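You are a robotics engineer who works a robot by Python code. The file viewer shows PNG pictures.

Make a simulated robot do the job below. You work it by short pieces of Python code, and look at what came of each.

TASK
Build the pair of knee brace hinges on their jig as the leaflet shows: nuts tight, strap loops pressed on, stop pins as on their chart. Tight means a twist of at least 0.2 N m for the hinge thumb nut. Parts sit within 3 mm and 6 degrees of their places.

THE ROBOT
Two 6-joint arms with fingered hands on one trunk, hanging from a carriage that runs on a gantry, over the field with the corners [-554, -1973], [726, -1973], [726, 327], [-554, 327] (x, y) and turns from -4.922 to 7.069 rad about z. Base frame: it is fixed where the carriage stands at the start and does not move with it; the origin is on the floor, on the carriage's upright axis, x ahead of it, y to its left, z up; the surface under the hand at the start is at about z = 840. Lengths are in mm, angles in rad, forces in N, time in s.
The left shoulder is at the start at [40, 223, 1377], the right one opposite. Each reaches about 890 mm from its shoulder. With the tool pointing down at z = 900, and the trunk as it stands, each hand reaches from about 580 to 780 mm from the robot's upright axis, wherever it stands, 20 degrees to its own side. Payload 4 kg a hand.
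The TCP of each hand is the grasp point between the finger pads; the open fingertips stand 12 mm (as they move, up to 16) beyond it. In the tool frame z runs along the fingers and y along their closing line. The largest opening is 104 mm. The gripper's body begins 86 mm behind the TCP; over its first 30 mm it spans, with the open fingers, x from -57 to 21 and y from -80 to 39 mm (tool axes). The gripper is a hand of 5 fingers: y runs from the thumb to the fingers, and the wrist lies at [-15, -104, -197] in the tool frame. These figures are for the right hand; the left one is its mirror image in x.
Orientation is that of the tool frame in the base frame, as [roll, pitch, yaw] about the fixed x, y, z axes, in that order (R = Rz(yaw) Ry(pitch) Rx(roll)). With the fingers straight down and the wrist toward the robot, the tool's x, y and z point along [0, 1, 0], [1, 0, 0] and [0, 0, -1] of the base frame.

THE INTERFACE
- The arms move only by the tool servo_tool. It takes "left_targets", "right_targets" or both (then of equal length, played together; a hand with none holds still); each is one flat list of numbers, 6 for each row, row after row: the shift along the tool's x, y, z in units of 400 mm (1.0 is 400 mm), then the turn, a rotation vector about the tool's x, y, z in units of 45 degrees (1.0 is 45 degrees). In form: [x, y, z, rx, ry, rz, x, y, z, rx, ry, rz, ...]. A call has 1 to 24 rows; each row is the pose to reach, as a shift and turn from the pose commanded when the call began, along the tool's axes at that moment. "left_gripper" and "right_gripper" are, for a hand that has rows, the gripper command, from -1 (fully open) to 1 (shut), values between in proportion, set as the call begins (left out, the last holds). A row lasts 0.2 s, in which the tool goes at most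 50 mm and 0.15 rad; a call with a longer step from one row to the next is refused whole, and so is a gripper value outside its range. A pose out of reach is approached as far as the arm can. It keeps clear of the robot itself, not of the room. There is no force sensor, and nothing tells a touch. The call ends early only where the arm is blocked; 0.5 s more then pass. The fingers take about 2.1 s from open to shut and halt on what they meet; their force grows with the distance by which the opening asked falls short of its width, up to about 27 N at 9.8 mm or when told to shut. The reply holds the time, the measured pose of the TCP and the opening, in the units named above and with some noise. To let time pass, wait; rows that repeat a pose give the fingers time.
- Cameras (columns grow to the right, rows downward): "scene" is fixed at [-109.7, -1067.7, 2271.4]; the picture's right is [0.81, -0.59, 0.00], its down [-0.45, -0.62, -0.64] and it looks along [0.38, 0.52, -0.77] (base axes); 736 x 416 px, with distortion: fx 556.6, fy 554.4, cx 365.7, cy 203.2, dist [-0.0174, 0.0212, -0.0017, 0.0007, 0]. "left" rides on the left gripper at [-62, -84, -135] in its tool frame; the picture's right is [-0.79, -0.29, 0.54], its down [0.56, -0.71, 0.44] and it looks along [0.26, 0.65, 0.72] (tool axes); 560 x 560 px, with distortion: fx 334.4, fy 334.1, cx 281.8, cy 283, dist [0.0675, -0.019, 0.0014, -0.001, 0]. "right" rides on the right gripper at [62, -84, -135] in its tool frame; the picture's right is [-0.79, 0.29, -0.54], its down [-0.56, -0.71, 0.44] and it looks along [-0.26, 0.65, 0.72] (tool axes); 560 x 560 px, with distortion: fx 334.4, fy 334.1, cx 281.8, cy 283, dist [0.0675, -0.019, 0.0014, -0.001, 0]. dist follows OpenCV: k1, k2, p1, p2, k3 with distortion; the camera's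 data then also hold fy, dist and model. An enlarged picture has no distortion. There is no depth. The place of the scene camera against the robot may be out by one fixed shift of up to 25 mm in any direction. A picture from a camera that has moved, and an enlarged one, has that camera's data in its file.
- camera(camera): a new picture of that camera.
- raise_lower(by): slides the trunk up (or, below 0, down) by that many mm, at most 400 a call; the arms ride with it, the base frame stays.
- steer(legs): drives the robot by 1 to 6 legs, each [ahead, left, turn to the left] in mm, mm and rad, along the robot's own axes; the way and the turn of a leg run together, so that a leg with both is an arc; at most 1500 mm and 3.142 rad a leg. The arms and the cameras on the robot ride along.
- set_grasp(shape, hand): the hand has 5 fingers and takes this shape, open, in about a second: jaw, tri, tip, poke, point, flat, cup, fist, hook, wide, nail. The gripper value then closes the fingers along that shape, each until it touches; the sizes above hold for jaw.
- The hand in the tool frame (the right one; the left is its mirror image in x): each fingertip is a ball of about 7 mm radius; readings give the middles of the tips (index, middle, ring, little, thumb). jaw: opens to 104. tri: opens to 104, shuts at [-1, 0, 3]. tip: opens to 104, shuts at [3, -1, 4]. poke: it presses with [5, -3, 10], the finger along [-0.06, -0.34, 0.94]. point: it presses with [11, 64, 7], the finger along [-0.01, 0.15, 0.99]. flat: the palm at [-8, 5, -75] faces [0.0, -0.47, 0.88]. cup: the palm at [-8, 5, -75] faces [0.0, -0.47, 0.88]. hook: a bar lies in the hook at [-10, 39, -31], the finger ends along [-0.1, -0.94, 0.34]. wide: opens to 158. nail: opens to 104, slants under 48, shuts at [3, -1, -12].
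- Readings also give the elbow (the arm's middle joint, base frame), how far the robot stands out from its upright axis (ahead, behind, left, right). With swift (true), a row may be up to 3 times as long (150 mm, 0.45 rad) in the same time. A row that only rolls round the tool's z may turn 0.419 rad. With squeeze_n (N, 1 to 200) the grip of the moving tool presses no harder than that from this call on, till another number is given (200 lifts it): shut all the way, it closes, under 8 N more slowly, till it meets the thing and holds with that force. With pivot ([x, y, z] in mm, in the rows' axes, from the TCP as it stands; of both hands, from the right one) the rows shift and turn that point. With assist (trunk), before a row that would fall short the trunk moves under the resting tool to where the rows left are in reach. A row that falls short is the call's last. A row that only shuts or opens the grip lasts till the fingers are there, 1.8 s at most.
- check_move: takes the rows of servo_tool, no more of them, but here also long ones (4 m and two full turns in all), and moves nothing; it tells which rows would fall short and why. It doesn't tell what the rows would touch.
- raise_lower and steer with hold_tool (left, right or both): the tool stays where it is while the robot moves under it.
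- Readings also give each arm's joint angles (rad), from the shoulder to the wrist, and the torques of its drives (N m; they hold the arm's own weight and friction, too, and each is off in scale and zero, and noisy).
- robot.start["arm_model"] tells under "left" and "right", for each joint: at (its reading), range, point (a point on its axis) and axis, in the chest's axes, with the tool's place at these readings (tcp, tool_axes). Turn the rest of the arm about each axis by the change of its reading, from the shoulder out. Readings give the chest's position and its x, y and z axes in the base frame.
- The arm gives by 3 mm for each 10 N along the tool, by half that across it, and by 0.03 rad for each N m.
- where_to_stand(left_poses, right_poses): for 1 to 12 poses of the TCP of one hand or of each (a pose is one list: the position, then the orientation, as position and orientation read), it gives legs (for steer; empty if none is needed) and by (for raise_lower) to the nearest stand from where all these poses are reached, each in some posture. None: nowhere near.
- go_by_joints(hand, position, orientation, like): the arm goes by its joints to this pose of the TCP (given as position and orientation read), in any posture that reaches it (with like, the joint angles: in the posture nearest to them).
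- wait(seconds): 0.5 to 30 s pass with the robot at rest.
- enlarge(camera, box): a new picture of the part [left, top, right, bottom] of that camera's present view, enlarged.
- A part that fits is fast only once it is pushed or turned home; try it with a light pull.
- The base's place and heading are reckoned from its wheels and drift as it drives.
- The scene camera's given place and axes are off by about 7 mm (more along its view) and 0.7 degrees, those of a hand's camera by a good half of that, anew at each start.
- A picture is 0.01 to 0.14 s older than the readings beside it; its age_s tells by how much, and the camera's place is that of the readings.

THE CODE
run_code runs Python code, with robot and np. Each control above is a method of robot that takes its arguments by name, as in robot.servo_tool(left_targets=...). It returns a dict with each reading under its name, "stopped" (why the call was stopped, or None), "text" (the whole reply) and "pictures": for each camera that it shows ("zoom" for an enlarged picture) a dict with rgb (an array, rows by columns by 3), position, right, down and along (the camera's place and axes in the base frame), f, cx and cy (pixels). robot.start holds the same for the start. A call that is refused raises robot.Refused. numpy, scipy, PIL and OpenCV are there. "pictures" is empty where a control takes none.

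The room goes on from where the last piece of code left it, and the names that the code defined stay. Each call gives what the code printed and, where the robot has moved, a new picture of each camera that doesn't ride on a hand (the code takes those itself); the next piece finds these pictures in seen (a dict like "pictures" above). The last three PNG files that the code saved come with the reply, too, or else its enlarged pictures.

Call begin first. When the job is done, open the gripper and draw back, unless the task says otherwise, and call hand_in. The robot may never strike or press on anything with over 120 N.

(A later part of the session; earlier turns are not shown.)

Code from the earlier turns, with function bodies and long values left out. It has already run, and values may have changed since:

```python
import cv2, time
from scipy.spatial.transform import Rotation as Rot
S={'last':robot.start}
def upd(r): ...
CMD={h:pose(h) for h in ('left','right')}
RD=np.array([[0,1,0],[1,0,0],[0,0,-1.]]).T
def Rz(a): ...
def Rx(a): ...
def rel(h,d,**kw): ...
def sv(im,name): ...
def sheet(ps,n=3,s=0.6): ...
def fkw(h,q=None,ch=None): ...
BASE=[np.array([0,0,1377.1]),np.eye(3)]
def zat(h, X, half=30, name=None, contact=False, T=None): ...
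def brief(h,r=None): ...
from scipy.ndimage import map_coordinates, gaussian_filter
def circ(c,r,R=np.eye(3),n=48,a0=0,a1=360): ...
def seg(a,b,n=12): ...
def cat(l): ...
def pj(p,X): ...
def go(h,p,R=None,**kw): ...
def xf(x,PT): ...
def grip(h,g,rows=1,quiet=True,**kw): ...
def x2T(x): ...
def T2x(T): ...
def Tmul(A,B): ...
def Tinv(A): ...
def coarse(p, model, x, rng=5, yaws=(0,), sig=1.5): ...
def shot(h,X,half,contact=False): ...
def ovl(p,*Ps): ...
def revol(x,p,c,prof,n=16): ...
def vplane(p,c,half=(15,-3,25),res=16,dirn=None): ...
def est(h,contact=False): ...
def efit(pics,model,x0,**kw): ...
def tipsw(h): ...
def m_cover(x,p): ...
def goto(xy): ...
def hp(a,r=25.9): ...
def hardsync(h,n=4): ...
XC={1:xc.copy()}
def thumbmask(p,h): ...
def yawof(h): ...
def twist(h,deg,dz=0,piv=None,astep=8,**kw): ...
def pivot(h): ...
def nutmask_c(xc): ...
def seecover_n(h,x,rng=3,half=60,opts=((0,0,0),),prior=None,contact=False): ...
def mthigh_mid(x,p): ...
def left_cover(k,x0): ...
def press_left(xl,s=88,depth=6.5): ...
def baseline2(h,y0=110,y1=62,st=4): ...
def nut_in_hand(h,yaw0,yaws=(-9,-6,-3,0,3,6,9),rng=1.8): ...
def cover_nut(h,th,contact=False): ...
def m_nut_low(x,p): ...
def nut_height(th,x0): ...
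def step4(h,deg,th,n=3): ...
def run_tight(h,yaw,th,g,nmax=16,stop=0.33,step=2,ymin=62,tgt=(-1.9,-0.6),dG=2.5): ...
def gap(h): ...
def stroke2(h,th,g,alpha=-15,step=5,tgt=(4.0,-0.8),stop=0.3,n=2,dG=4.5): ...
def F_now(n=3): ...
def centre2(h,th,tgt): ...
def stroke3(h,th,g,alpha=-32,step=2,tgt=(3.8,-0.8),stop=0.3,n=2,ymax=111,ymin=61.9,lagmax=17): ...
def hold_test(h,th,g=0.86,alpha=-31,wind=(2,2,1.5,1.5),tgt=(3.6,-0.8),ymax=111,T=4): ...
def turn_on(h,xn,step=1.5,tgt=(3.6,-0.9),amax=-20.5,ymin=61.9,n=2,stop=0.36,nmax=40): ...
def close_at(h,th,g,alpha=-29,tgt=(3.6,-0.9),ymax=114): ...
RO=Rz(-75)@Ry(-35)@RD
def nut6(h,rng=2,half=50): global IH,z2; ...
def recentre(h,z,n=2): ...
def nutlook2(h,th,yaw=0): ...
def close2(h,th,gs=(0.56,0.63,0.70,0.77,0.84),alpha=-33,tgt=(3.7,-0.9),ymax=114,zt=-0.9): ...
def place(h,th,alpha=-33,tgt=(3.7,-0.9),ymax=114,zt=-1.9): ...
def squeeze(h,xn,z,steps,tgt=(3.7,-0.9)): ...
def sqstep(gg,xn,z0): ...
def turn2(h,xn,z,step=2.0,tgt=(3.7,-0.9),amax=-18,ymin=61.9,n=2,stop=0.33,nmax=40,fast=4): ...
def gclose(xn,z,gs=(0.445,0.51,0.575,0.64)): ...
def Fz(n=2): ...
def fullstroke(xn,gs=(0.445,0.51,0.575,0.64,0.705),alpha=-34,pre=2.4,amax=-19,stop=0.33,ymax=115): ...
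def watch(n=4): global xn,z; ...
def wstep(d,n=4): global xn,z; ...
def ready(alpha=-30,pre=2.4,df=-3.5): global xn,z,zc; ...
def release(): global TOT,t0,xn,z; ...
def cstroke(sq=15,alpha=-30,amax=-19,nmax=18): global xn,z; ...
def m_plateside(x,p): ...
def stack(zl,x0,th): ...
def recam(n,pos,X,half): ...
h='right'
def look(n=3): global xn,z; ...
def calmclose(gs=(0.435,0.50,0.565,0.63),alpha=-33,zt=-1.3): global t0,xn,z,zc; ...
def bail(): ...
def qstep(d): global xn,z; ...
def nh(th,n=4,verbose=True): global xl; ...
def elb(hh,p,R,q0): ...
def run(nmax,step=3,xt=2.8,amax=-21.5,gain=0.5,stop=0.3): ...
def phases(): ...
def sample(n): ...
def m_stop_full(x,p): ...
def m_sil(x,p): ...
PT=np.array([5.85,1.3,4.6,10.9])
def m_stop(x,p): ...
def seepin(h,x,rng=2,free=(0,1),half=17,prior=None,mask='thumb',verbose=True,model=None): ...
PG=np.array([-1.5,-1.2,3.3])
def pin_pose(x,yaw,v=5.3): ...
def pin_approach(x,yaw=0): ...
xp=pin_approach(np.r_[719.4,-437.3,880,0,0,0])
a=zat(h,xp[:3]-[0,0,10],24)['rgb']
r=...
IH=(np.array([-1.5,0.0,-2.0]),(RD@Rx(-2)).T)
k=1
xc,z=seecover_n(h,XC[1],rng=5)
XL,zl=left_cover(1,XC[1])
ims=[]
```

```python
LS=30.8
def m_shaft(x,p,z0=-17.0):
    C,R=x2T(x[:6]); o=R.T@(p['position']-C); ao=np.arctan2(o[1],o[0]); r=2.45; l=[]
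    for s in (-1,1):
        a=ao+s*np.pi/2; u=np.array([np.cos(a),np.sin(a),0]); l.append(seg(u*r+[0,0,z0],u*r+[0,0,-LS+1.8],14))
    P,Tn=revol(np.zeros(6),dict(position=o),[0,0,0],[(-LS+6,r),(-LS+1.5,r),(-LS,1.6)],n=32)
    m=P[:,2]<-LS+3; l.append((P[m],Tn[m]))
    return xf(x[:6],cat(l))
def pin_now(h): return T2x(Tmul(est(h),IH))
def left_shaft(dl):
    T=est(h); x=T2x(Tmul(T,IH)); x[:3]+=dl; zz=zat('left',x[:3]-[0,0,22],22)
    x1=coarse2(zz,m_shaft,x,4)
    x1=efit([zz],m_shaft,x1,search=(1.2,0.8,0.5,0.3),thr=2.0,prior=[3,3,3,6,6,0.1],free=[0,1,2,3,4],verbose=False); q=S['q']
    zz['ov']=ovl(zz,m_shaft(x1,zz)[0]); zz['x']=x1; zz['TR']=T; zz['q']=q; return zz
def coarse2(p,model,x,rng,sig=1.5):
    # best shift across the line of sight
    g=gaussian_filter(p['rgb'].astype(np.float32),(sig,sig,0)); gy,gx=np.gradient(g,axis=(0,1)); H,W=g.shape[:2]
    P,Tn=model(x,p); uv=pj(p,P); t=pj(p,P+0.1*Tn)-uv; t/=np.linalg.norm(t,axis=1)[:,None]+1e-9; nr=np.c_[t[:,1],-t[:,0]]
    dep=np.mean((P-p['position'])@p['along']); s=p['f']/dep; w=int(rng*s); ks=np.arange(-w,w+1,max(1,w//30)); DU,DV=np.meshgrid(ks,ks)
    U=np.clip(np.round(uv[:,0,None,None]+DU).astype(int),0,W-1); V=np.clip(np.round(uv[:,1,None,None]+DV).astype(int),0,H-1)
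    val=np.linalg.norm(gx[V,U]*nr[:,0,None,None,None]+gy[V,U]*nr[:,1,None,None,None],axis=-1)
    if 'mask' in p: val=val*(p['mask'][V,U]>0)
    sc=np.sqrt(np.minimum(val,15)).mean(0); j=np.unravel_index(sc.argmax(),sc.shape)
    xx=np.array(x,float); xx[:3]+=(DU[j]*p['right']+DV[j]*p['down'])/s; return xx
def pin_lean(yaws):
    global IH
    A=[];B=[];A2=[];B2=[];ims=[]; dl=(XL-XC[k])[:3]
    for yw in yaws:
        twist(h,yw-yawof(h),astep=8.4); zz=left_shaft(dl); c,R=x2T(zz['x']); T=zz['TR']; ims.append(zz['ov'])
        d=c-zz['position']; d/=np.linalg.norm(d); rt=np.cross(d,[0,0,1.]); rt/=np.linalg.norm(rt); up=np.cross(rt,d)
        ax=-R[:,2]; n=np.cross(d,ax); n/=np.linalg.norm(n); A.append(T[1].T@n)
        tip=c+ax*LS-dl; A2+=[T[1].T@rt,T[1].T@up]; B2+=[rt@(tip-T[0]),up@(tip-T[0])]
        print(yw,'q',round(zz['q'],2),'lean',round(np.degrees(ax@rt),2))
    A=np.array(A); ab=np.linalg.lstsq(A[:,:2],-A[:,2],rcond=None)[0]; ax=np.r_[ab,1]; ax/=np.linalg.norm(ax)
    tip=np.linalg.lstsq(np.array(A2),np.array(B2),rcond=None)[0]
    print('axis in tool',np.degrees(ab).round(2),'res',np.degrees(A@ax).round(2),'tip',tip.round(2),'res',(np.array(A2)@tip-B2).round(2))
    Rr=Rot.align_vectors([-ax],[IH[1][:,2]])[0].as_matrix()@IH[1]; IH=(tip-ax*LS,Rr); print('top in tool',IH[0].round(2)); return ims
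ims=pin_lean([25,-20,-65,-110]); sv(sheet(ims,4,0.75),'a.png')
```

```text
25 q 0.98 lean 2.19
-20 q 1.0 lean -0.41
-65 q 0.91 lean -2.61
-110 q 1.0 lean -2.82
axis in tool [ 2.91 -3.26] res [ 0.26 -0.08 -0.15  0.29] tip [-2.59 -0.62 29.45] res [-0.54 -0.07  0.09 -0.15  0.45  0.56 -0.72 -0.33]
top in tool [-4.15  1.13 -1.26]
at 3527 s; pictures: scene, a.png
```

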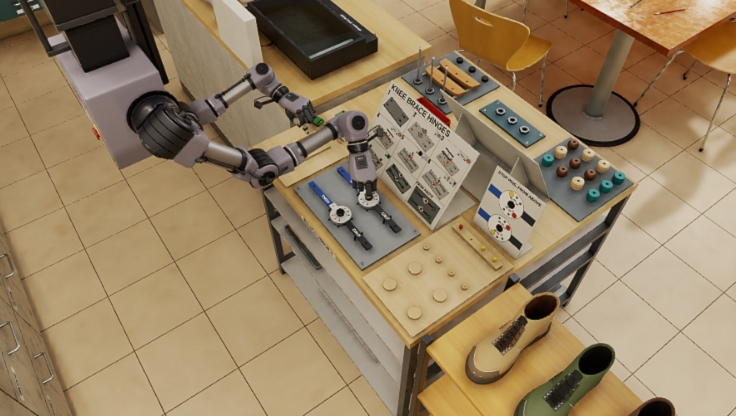

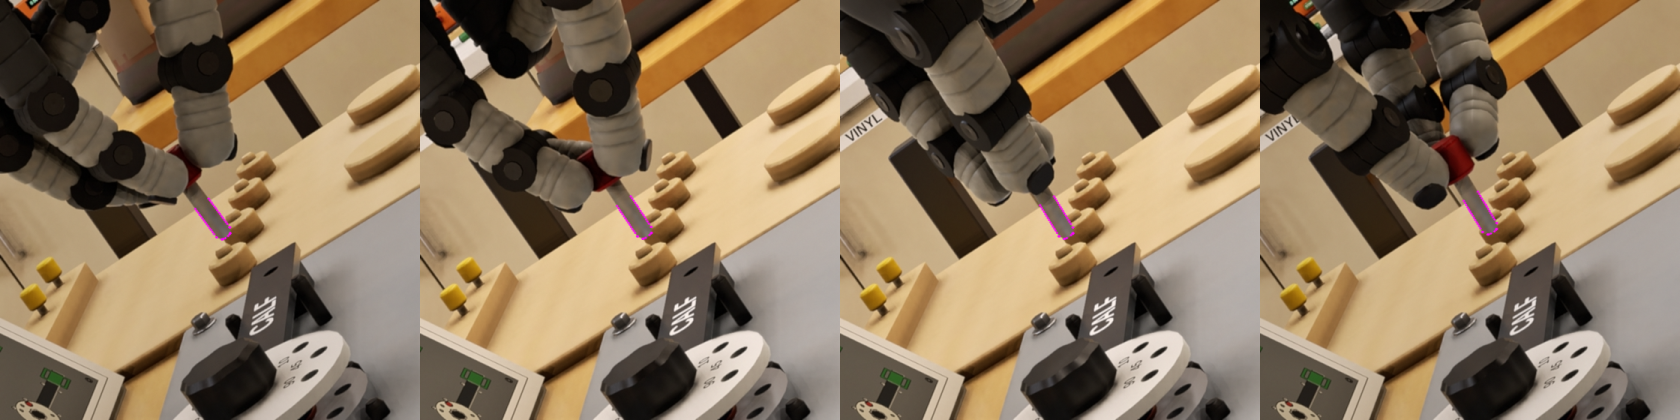

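```python
IH=(np.array([-1.6,-0.2,-1.4]),IH[1])
def holepos(xc,ang): c,R=x2T(xc); return c+R@hp(ang)
def pin_goal(ang,yaw,tiph):
    # hand pose with the pin plumb over the hole, tip tiph above the cover
    R0=Rz(yaw)@RD; ax=R0@IH[1][:,2]; Rg=Rot.align_vectors([[0,0,1.]],[ax])[0].as_matrix()@R0
    return holepos(XC[k],ang)+[0,0,tiph+LS]-Rg@IH[0],Rg
def reframe(p,xseen,xref):
    D=Tmul(x2T(xref),Tinv(x2T(xseen))); q=dict(p); q['position']=D[0]+D[1]@p['position']
    for n_ in ('right','down','along'): q[n_]=D[1]@p[n_]
    return q
def pinmask(x): return [np.vstack([circ(x[:3],7)[0],circ(x[:3]-[0,0,11],7)[0]]),np.vstack([circ(x[:3]-[0,0,11],3.6)[0],circ(x[:3]-[0,0,LS+0.8],3.6)[0]])]
def covfit(z,x0,masks,rng=3):
    zq=dict(z); zq['mask']=z['mask'].copy()
    for P in masks: cv2.fillConvexPoly(zq['mask'],cv2.convexHull(pj(z,P).astype(np.int32)),0)
    xc=efit([zq],m_cover,coarse(zq,m_cover,x0,rng=rng),search=(1.2,0.6,0.3),prior=[4,4,3,0.6,0.6,2],verbose=False); return xc,S['q'],zq
def meas_pin(ang,verbose=True,xprev=None):
    global XL,PM
    H=holepos(XC[k],ang); x=pin_now(h)
    zr=shot(h,(XC[k][:3]+H)/2+[0,0,4],46); xr,qr,zrq=covfit(zr,XC[k],nutmask_c(XC[k])+pinmask(x))
    dl=(XL-XC[k])[:3]; zl=shot('left',XC[k][:3]+dl+[0,0,4],46); xm=x.copy(); xm[:3]+=dl
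    tips=[np.vstack([circ(t+dl,10)[0],circ(t+dl+[0,0,25],14)[0]]) for t in tipsw(h)]
    XL,ql,zlq=covfit(zl,XL,nutmask_c(XL)+pinmask(xm)+tips)
    zr2=thumbmask(shot(h,x[:3]-[0,0,20],17),h)
    a=reframe(zr2,xr,XC[k]); b=reframe(zl,XL,XC[k]); x0=T2x(Tmul(Tmul(x2T(XC[k]),Tinv(x2T(xr))),x2T(x)))
    b['mask']=np.full(b['rgb'].shape[:2],255,np.uint8)
    tipl=(x0[:3]-x2T(x0)[1][:,2]*LS); x1=coarse2(b,m_shaft,x0,2.5)
    x1=efit([b],m_shaft,x1,search=(1.0,0.6,0.3),thr=2.0,prior=[3,0.5,3,4,4,0.1],free=[0,1,2,3,4],verbose=False); q1=S['q']
    c,R=x2T(x1); tip=c-R[:,2]*LS
    if verbose: print('left: tip-hole',(tip-H).round(2),'lean',np.degrees(-R[:2,2]).round(1),'q',round(q1,2),'| right prior tip-hole',(tipl-H).round(2),'qcov',round(qr,2),round(ql,2))
    PM=dict(a=a,b=b,x=x1,x0=x0,xr=xr,H=H); return tip-H
ANG=135
print(holepos(XC[1],ANG)-XC[1][:3])
twist(h,-65-yawof(h),astep=8.4); p,R=pin_goal(ANG,-65,20); go(h,p,R,step=10,quiet=True); p,R=pin_goal(ANG,-65,4); go(h,p,R,step=5); upd(robot.wait(seconds=0.5))
d=meas_pin(ANG)
def showpin():
    a,b,x=PM['a'],PM['b'],PM['x']; hc=circ(PM['H'],2.85,n=24)[0]
    sv(np.hstack([ovl(a,m_shaft(x,a)[0],hc,m_stop(x,a)[0]),a['rgb'],vplane(b,PM['H'],half=(17.5,-8,27))]),'a.png')
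showpin()
```

```text
[-18.855 -17.757   0.   ]
right t 3531.1 cmd [ 538.5 -141.2  906.2] fk-cmd [0.2 0.6 0.2] [ 0.  -0.1  0.2] w 4.2  
left: tip-hole [-1.94 -1.05  3.19] lean [0.3 0.9] q 0.75 | right prior tip-hole [ 0.07 -0.29  3.91] qcov 0.97 0.98
at 3532 s; pictures: scene, a.png
```

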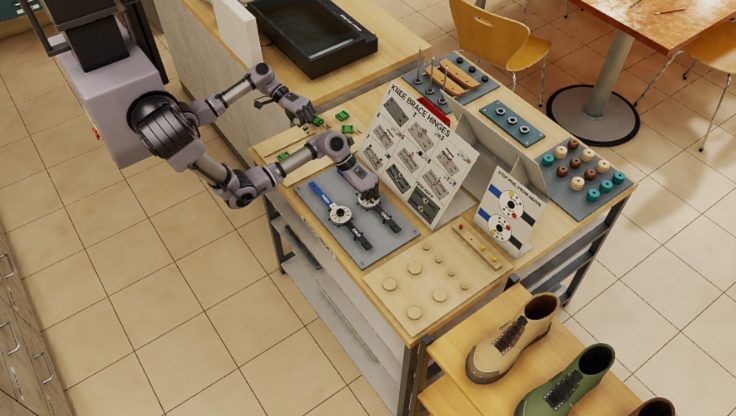

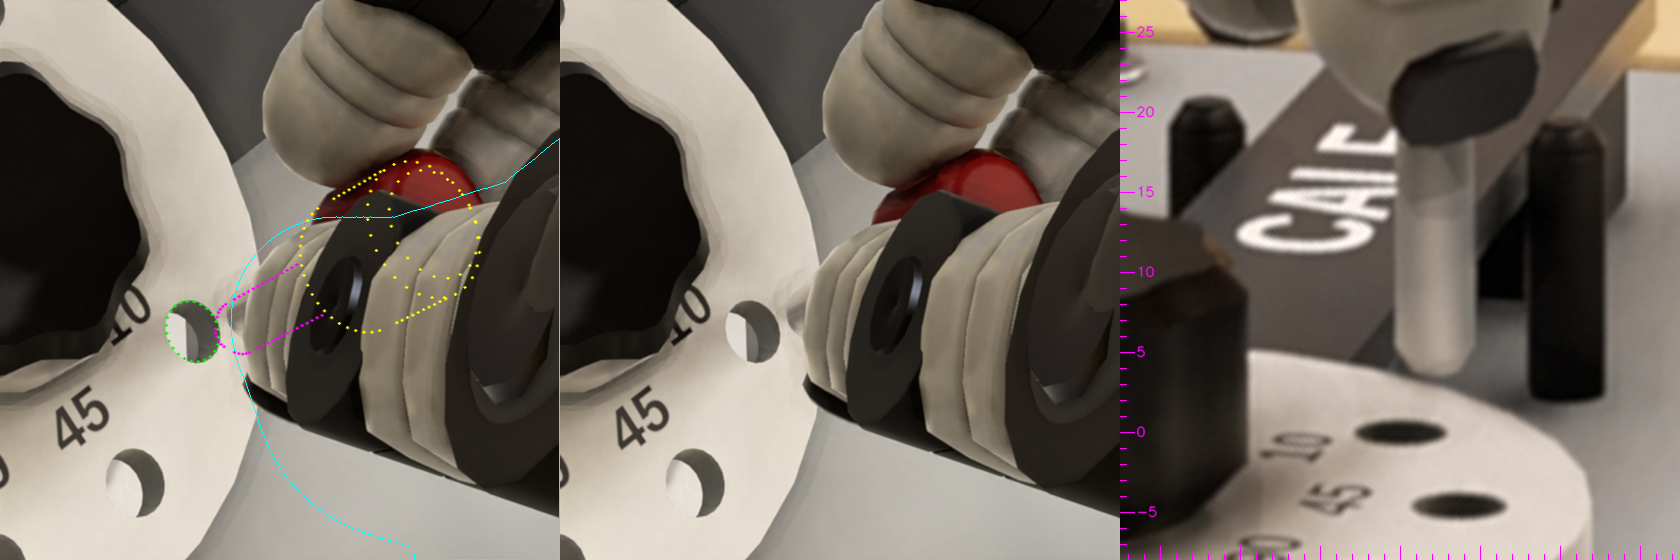

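```python
IHold=IH
rel(h,[0,0,28],step=10,quiet=True); rel(h,[-35,0,0],quiet=True)
ims=pin_lean([-65,-110,-20,25,-65]); print(S['last']['right_fingertips'])
x=pin_now(h); z=thumbmask(shot(h,x[:3]-[0,0,20],17),h)
x2=T2x(Tmul(est(h),(IHold[0],IH[1])))
sv(np.hstack([z['rgb'],ovl(z,m_shaft(x,z)[0],m_stop(x,z)[0]),ovl(z,m_shaft(x2,z)[0],m_stop(x2,z)[0])]),'a.png')
```

```text
-65 q 1.0 lean 0.12
-110 q 0.98 lean 0.83
-20 q 1.0 lean 2.09
25 q 1.0 lean -1.84
-65 q 1.0 lean 0.42
axis in tool [ 1.89 -3.05] res [-0.78 -0.14  1.84 -1.38 -0.44] tip [-2.86 -0.45 29.66] res [ 0.18  0.22  0.15  0.17 -0.38  0.18  0.43 -0.48  0.05 -0.08]
top in tool [-3.88  1.18 -1.08]
[[5.8, 6.7, 4.4], [-10.4, 9.8, 4.0], [-27.6, -4.2, -64.4], [-43.0, -7.4, -70.3], [-0.7, -10.2, 3.7]]
at 3544 s; pictures: scene, a.png
```

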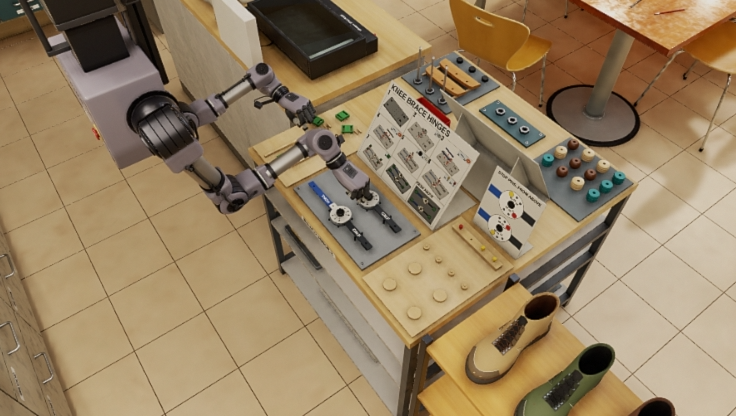

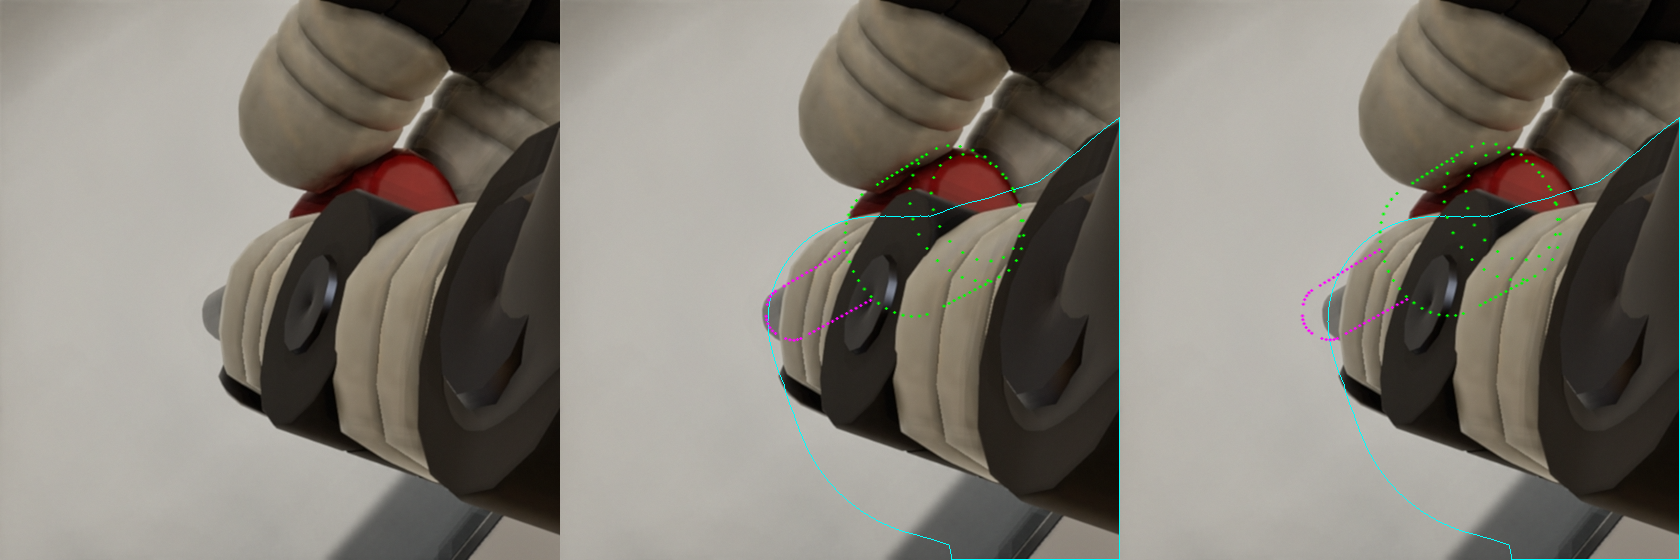

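```python
p,R=pin_goal(ANG,-65,25); go(h,p,R,step=15,quiet=True); p,R=pin_goal(ANG,-65,3); go(h,p,R,step=5,quiet=True); upd(robot.wait(seconds=0.5))
for i in range(3):
    d=meas_pin(ANG)
    tr=PM['x0'][:3]-x2T(PM['x0'])[1][:,2]*LS-PM['H']
    e=np.array([d[0]+0.16*(d[1]-tr[1]),tr[1],0]); print(e.round(2))
    if np.hypot(*e[:2])<0.4: break
    rel(h,-0.8*e,quiet=True); upd(robot.wait(seconds=0.5))
showpin()
```

```text
left: tip-hole [ 0.54 -0.03  2.46] lean [1.3 0.5] q 1.0 | right prior tip-hole [ 0.45 -0.39  2.84] qcov 0.99 0.98
[ 0.6  -0.39  0.  ]
left: tip-hole [-0.34  0.62  2.43] lean [1.  0.6] q 1.0 | right prior tip-hole [-0.4   0.2   2.77] qcov 0.98 0.98
[-0.28  0.2   0.  ]
at 3548 s; pictures: scene, a.png
```

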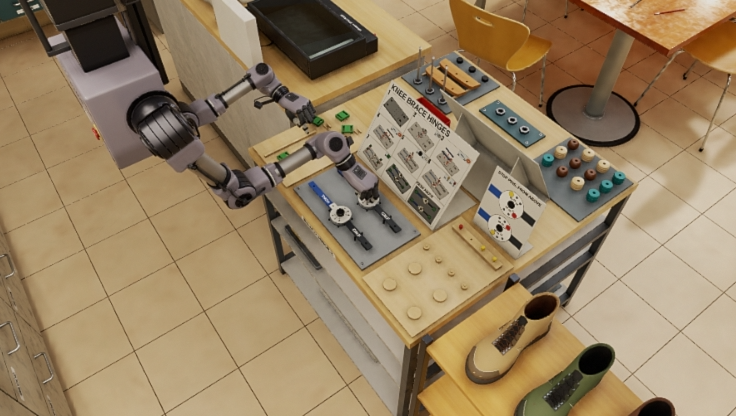

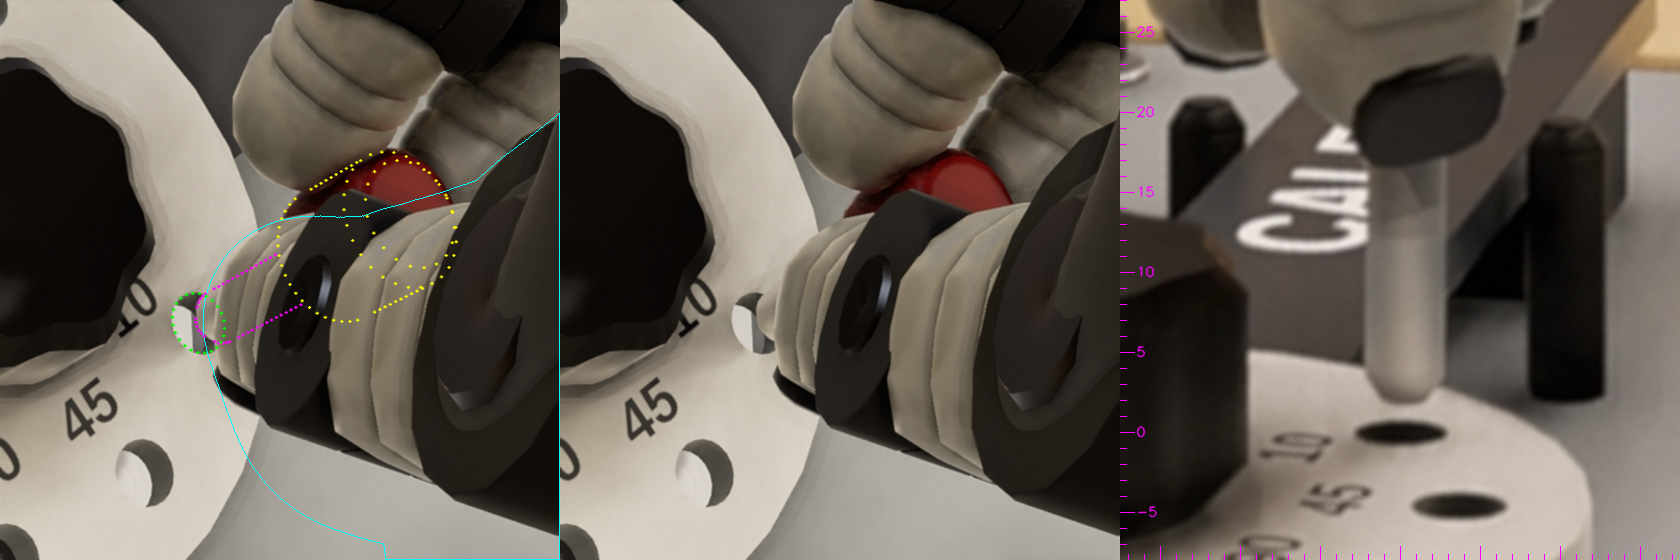

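```python
def sidepin(lo=-18,hi=17):
    zl=reframe(zat('left',XL[:3]+[0,0,0]+(PM['H']-XC[k][:3]),24),XL,XC[k]); return vplane(zl,PM['H'],half=(17.5,lo,hi))
def headcheck():
    x=pin_now(h); z=thumbmask(shot(h,x[:3]-[0,0,8],17),h); im=z['rgb'].astype(int)
    m=((im[...,0]>1.8*im[...,2]+10)&((im[...,0]>1.8*im[...,1])|(im[...,1]>1.9*im[...,2]+10))&(z['mask']>0)); v,u=np.nonzero(m)
    c=pj(z,x[:3])[0]; s=z['f']/((x[:3]-z['position'])@z['along'])
    return (np.array([u.mean(),v.mean()])-c)/s if len(u)>50 else np.array([99,99]),z
h0,_=headcheck(); ims=[]
for dz in (-5,-6,-4.5,-2,-1.5):
    rel(h,[0,0,dz],step=1.5,quiet=True); hc,zh=headcheck(); print(dz,'head shift',(hc-h0).round(2),'gap',gap(h),'fk',(fkw(h)[0]-CMD[h][0]).round(1)); ims.append(sidepin())
    if np.linalg.norm(hc-h0)>1.0: break
sv(sheet(ims+[zh['rgb']],3,0.9),'a.png')
```

```text
-5 head shift [ 1.41 -2.09] gap 16.1 fk [-0.3  0.4  0.4]
at 3549 s; pictures: scene, a.png
```

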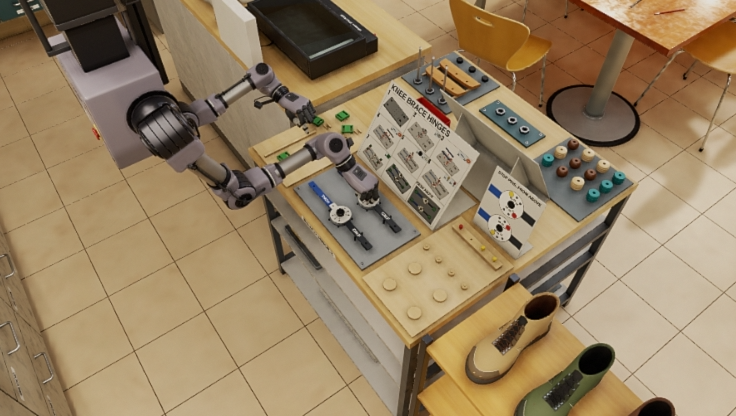

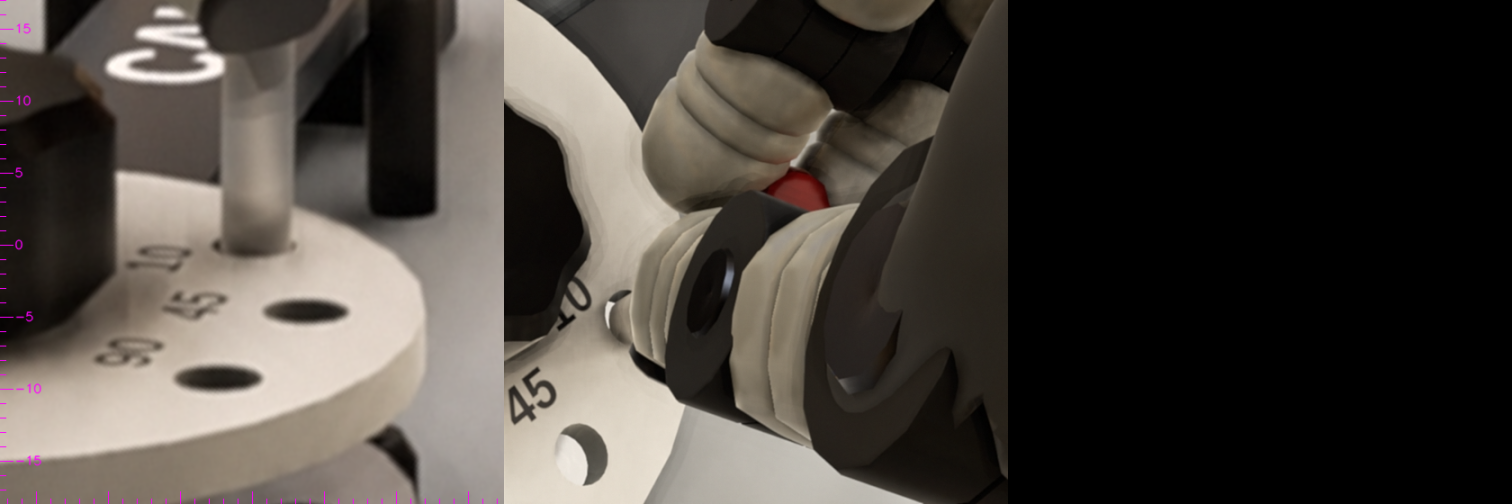

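```python
ims=[]
for dz in (-5,-4.5,-2.5,-1.5):
    rel(h,[0,0,dz],step=1.5,quiet=True); hc,zh=headcheck(); print(dz,'head shift',(hc-h0).round(2),'gap',gap(h),'fk',(fkw(h)[0]-CMD[h][0]).round(1),S['last']['right_fingertips']); ims.append(sidepin())
    if gap(h)<14.2 or (fkw(h)[0]-CMD[h][0])[2]>2.5: break
sv(sheet(ims+[zh['rgb']],3,0.9),'a.png')
```

```text
-5 head shift [101.73 101.14] gap 13.0 fk [-0.7  1.1 -0.5] [[6.3, 5.0, 2.5], [-10.1, 9.3, 2.7], [-27.6, -4.2, -64.4], [-43.0, -7.4, -70.3], [1.5, -5.8, 2.1]]
at 3551 s; pictures: scene, a.png
```

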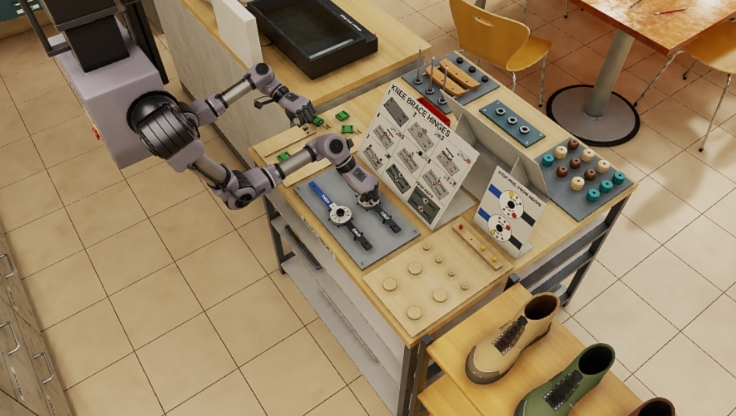

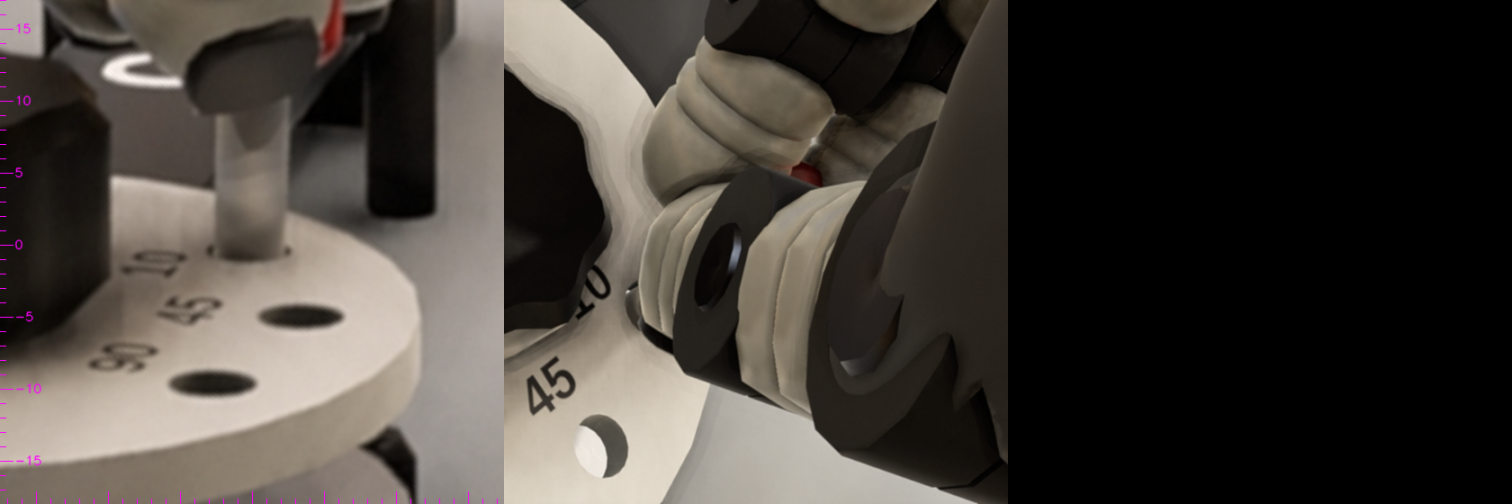

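```python
grip(h,0.62,squeeze_n=200); upd(robot.wait(seconds=0.5)); print(S['last']['right_fingertips'])
a=sidepin(-10,25)
rel(h,[0,0,22],step=5,quiet=True); upd(robot.wait(seconds=0.5))
b=sidepin(-10,25); c=shot(h,PM['H']+[0,0,6],32)['rgb']
sv(np.hstack([a,b,c]),'a.png')
```

```text
[[7.1, 16.7, 4.5], [-9.6, 16.6, 3.5], [-25.7, -7.1, -55.0], [-42.2, -9.6, -61.8], [-0.2, -18.3, 2.8]]
at 3555 s; pictures: scene, a.png
```

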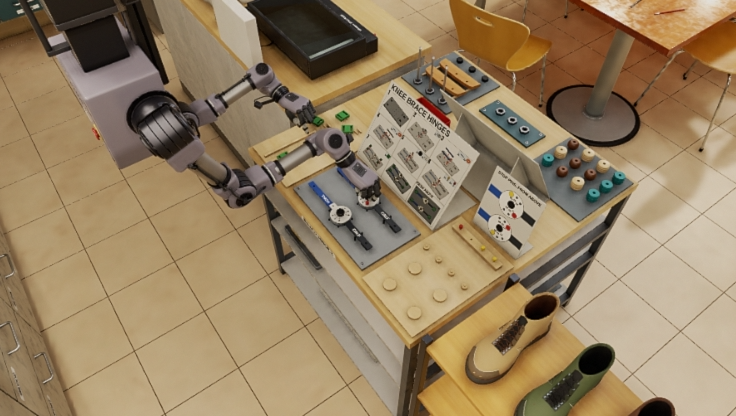

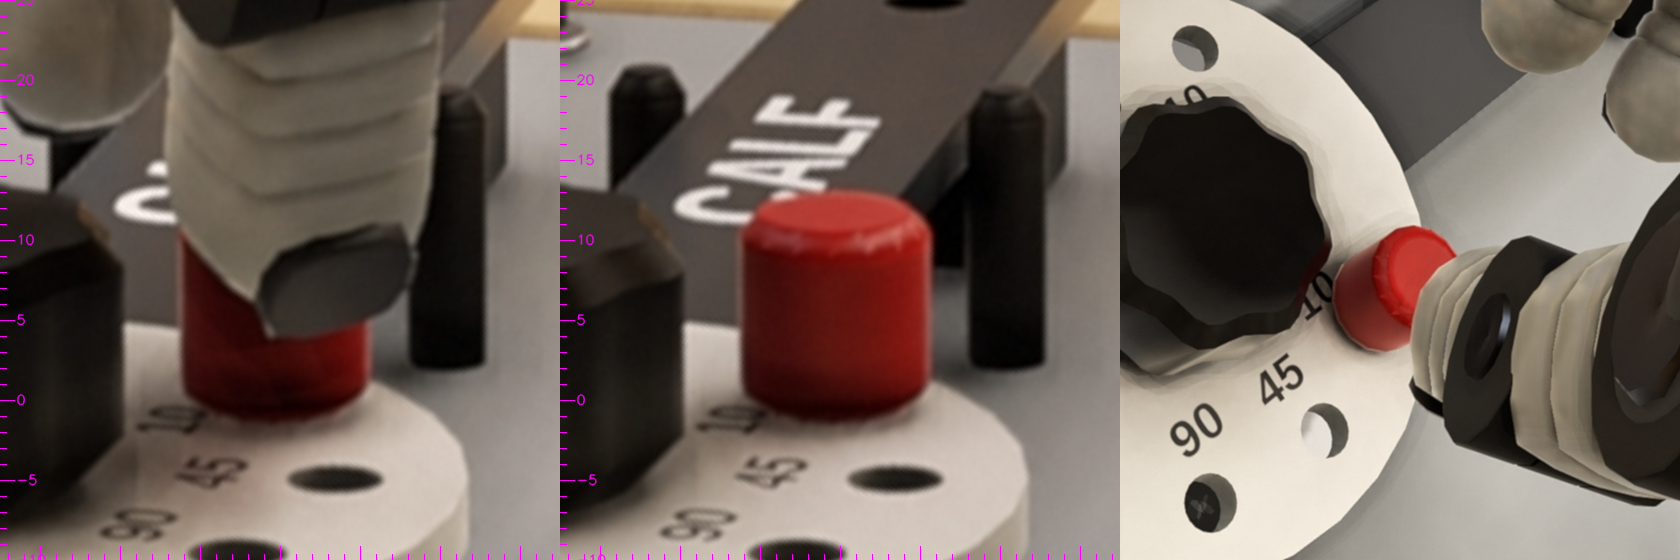

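```python
def fetch_pin(y):
    global xp,IH
    rel(h,[0,0,max(0,950-CMD[h][0][2])],step=15,quiet=True)
    go('left',BASE[0]*[1,1,0]+[455,140,985],RO,quiet=True)
    go(h,BASE[0]*[1,1,0]+[530,-320,950],Rz(0)@RD@Rx(-2),quiet=True); grip(h,0.58,squeeze_n=200)
    goto([BASE[0][0],min(y+305,-110)]); goto([135,min(y+305,-110)]); hardsync(h,3)
    xp=pin_approach(np.r_[719.4,y,880,0,0,0])
def take_pin():
    global IH
    grip(h,0.72,squeeze_n=200); grip(h,1.0,squeeze_n=6,quiet=False); a=zat(h,xp[:3]-[0,0,10],24)['rgb']
    if gap(h)<16: sv(a,'a.png'); raise RuntimeError('bad grip')
    rel(h,[0,0,8],step=2,quiet=True); rel(h,[0,0,22],step=4,quiet=True); c=zat(h,xp[:3]+[0,0,16],24)['rgb']; print(S['last']['right_fingertips'])
    IH=(np.array([-2.5,0.5,-1.5]),(RD@Rx(-2)).T); sv(np.hstack([a,c]),'b.png')
fetch_pin(-487.3); take_pin()
```

```text
base [   9.7 -183.4 1377.1] -0.03
base [ 135.1 -182.8 1377.1] -0.03
fit [ 720.74 -488.44  880.      0.      0.      0.  ] n 56 good 0.91 med 0.053
fit [ 720.66 -488.44  880.04    0.      0.      0.  ] n 53 good 0.96 med 0.051
fit [ 720.57 -488.52  880.04    0.      0.      0.  ] n 76 good 0.92 med 0.088
[[ 19.1   8.5  -5.2]
 [ 19.7  -7.9  -5.5]
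 [-17.6   1.7  -5.8]] inh [-1.7 -1.  -2.1]
grip 1.0 w 4.9 [[5.9, 8.4, 3.4], [-10.2, 8.0, 4.2], [-27.0, -3.3, -65.2], [-42.6, -6.9, -69.6], [-0.2, -11.0, 2.7]]
[[5.9, 8.4, 3.4], [-10.2, 8.0, 4.2], [-27.0, -3.3, -65.2], [-42.6, -6.9, -69.6], [-0.2, -11.0, 2.7]]
at 3580 s; pictures: scene, a.png, b.png
```

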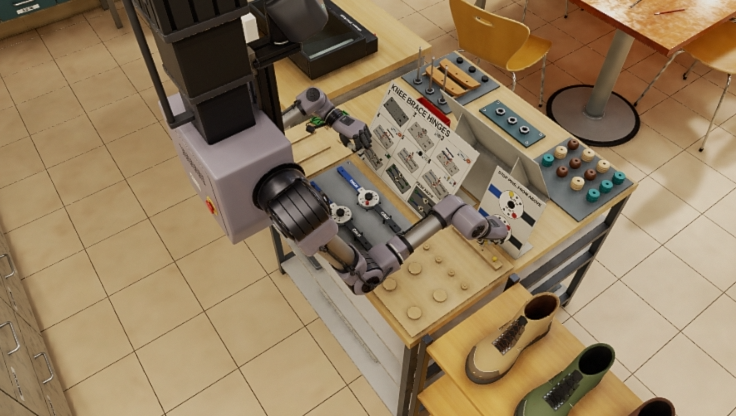

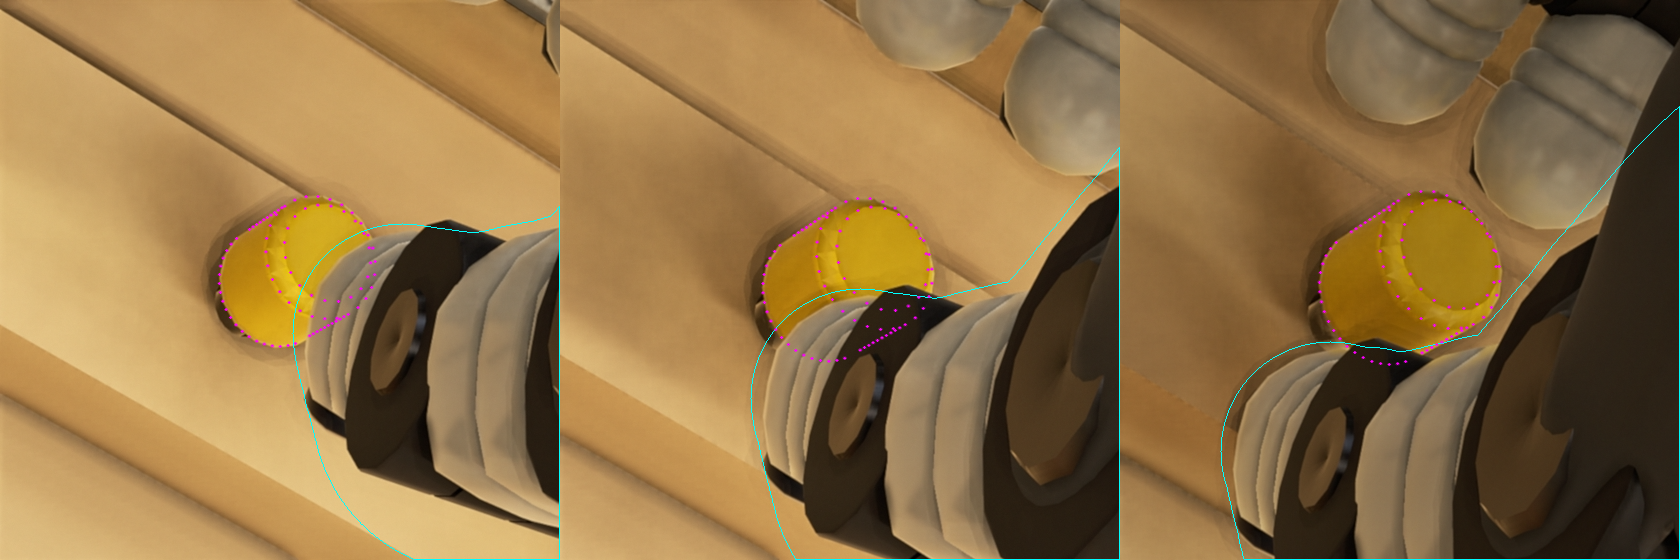

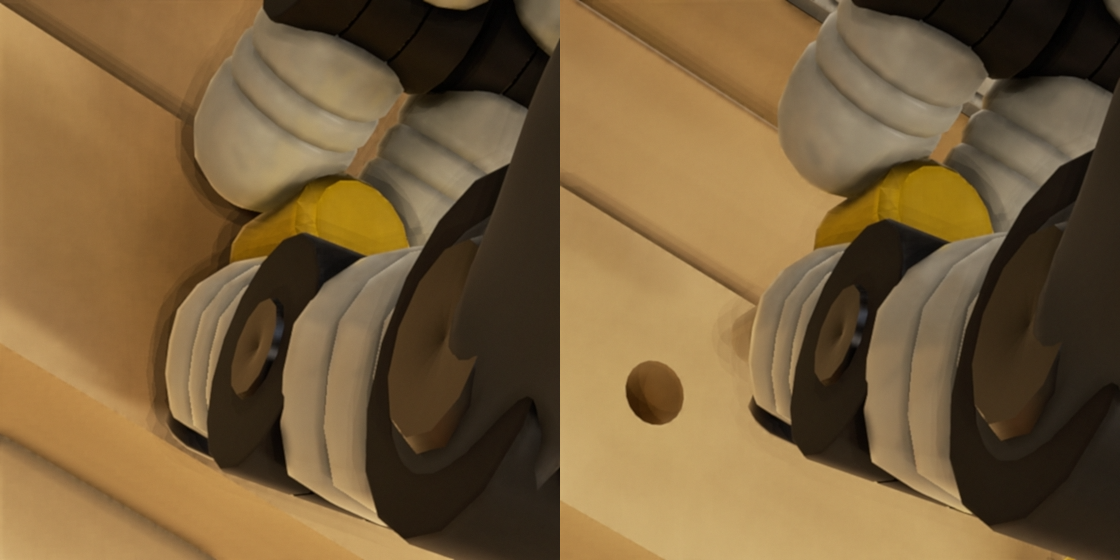

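```python
import inspect
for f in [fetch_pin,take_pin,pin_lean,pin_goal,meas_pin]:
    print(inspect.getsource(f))
print(brief())
```

```text
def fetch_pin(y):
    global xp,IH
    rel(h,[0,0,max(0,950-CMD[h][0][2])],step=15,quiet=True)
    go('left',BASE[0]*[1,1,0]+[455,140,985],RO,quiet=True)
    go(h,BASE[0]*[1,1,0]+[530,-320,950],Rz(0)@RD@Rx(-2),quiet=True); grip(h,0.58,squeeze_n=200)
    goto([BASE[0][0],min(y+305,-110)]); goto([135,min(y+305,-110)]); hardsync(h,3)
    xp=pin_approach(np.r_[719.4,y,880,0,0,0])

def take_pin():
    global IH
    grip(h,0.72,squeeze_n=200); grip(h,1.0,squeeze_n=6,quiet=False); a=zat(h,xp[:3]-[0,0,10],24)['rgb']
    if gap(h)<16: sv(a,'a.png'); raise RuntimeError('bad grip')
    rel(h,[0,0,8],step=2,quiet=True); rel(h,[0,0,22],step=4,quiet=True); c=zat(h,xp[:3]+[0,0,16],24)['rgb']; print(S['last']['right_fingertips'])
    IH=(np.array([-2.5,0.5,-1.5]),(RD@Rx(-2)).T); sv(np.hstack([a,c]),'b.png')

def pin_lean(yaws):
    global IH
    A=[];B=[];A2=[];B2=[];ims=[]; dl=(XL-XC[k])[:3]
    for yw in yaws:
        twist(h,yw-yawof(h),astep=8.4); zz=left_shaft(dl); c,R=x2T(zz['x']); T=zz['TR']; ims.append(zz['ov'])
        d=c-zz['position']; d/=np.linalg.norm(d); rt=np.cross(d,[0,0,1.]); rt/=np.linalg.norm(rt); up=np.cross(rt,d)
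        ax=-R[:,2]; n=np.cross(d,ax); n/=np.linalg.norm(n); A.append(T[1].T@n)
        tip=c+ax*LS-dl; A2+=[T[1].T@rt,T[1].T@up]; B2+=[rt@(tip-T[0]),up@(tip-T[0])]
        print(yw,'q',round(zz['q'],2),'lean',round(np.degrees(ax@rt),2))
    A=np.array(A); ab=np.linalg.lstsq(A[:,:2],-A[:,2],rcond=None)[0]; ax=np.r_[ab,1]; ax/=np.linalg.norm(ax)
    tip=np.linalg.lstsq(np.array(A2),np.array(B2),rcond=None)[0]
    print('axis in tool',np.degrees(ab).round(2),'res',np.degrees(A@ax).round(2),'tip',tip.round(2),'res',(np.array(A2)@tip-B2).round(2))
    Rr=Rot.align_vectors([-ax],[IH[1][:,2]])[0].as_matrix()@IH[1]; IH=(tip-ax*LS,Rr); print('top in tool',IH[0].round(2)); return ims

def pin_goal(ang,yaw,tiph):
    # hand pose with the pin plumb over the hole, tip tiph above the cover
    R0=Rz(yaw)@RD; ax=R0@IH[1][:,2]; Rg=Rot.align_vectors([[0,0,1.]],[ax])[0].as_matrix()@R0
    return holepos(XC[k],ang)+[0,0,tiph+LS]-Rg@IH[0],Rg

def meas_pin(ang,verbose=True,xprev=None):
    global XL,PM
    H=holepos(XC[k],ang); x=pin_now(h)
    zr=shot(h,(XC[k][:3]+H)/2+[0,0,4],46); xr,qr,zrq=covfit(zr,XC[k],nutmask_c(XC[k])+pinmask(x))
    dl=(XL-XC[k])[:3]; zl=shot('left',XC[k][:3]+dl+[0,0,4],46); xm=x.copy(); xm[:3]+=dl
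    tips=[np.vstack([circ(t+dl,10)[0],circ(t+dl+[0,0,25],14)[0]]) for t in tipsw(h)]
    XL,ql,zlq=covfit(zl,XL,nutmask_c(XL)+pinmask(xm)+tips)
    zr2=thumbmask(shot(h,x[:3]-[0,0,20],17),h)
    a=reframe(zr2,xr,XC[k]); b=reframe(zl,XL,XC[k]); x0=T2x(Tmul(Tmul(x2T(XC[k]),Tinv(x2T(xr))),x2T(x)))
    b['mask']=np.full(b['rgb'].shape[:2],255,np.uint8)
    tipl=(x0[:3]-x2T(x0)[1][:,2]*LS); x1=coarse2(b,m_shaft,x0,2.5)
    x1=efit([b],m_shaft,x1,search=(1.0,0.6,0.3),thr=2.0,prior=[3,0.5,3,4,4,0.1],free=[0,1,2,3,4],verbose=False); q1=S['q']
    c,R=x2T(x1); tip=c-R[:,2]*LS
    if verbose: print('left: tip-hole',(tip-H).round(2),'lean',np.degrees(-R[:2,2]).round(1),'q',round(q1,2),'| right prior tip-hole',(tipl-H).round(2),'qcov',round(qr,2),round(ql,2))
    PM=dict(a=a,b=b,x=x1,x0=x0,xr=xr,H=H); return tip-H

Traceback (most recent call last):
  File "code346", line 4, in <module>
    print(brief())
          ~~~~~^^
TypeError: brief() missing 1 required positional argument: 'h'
at 3580 s; pictures: none, as the robot has not moved
```

```python
h='right';k=1
print(gap(h))
rel(h,[0,0,35],quiet=True)
go(h,BASE[0]*[1,1,0]+[530,-340,943],quiet=True)
goto([45,BASE[0][1]]); goto([45,229]); hardsync(h,3)
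print(BASE[0],CMD[h][0],gap(h))
go('left',BASE[0]*[1,1,0]+[500,-20,945],RO,quiet=True); hardsync('left',2)
xc,z=seecover_n(h,XC[k],rng=5); print(xc)
sv(z['ov'],'a.png')
```

```text
19.2
base [  46.5 -183.  1377.1] -0.03
base [  44.4  225.3 1377.1] -0.02
[  44.4  225.3 1377.1] [ 573.062 -113.887  942.583] 19.2
cover [ 555.35 -122.58  872.85    0.11    0.15   88.2 ] q 0.92
[ 555.351 -122.578  872.85     0.107    0.151   88.196]
at 3591 s; pictures: scene, a.png
```

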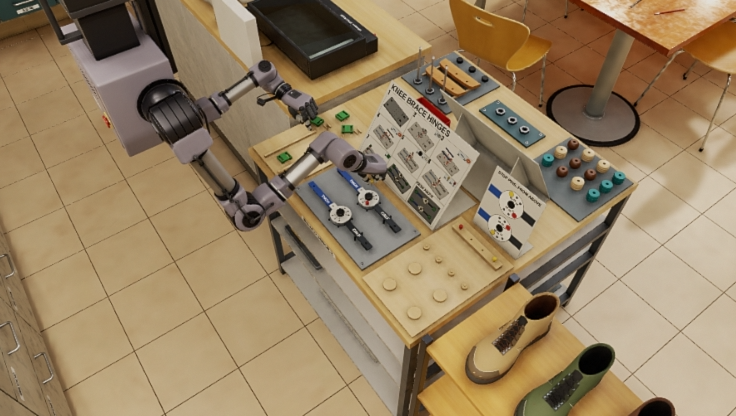

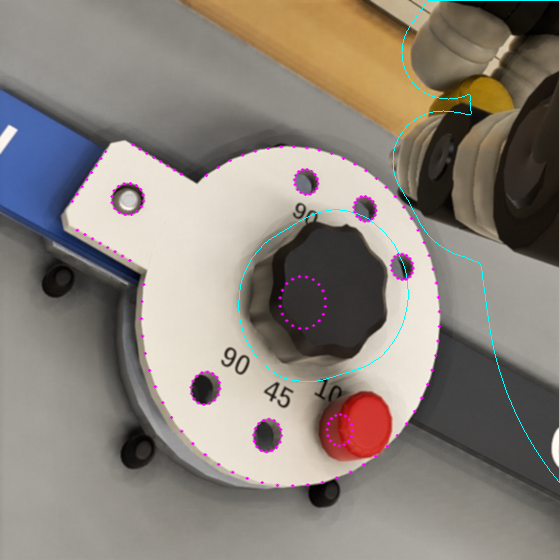

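```python
XC[k]=np.r_[xc[:3],0,0,xc[5]]
XL,zl=left_cover(k,XC[k]); print(XL,S['q'], holepos(XC[k],-65)-XC[k][:3])
sv(zl['ov'],'a.png')
```

```text
fit [ 554.96 -121.16  872.47    0.06    0.23   88.06] n 174 good 0.88 med 0.06
[ 554.962 -121.159  872.474    0.058    0.23    88.057] 0.8793103448275862 [23.806 10.201  0.   ]
at 3591 s; pictures: a.png
```

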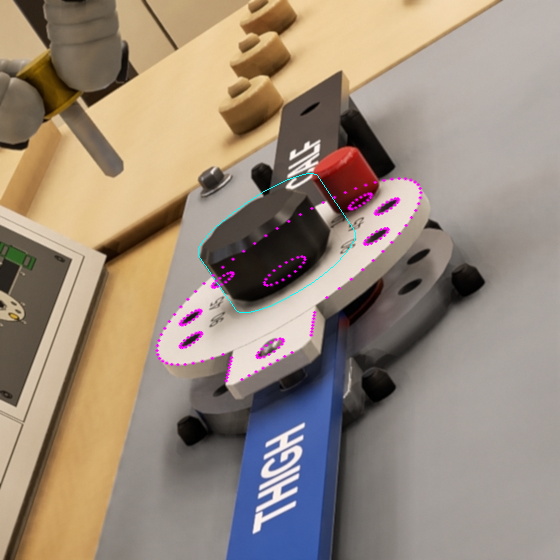

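```python
ims=pin_lean([20,-10,-45,-80])
sv(np.vstack([np.hstack(ims[:2]),np.hstack(ims[2:])]),'a.png')
```

```text
20 q 1.0 lean 2.48
-10 q 1.0 lean 2.15
-45 q 1.0 lean 0.71
-80 q 1.0 lean -0.8
axis in tool [ 0.55 -4.54] res [-0.06  0.1  -0.05 -0.  ] tip [-2.05 -1.75 28.06] res [-0.09  0.16 -0.    0.07  0.11  0.01 -0.13 -0.24]
top in tool [-2.34  0.68 -2.65]
at 3598 s; pictures: scene, a.png
```

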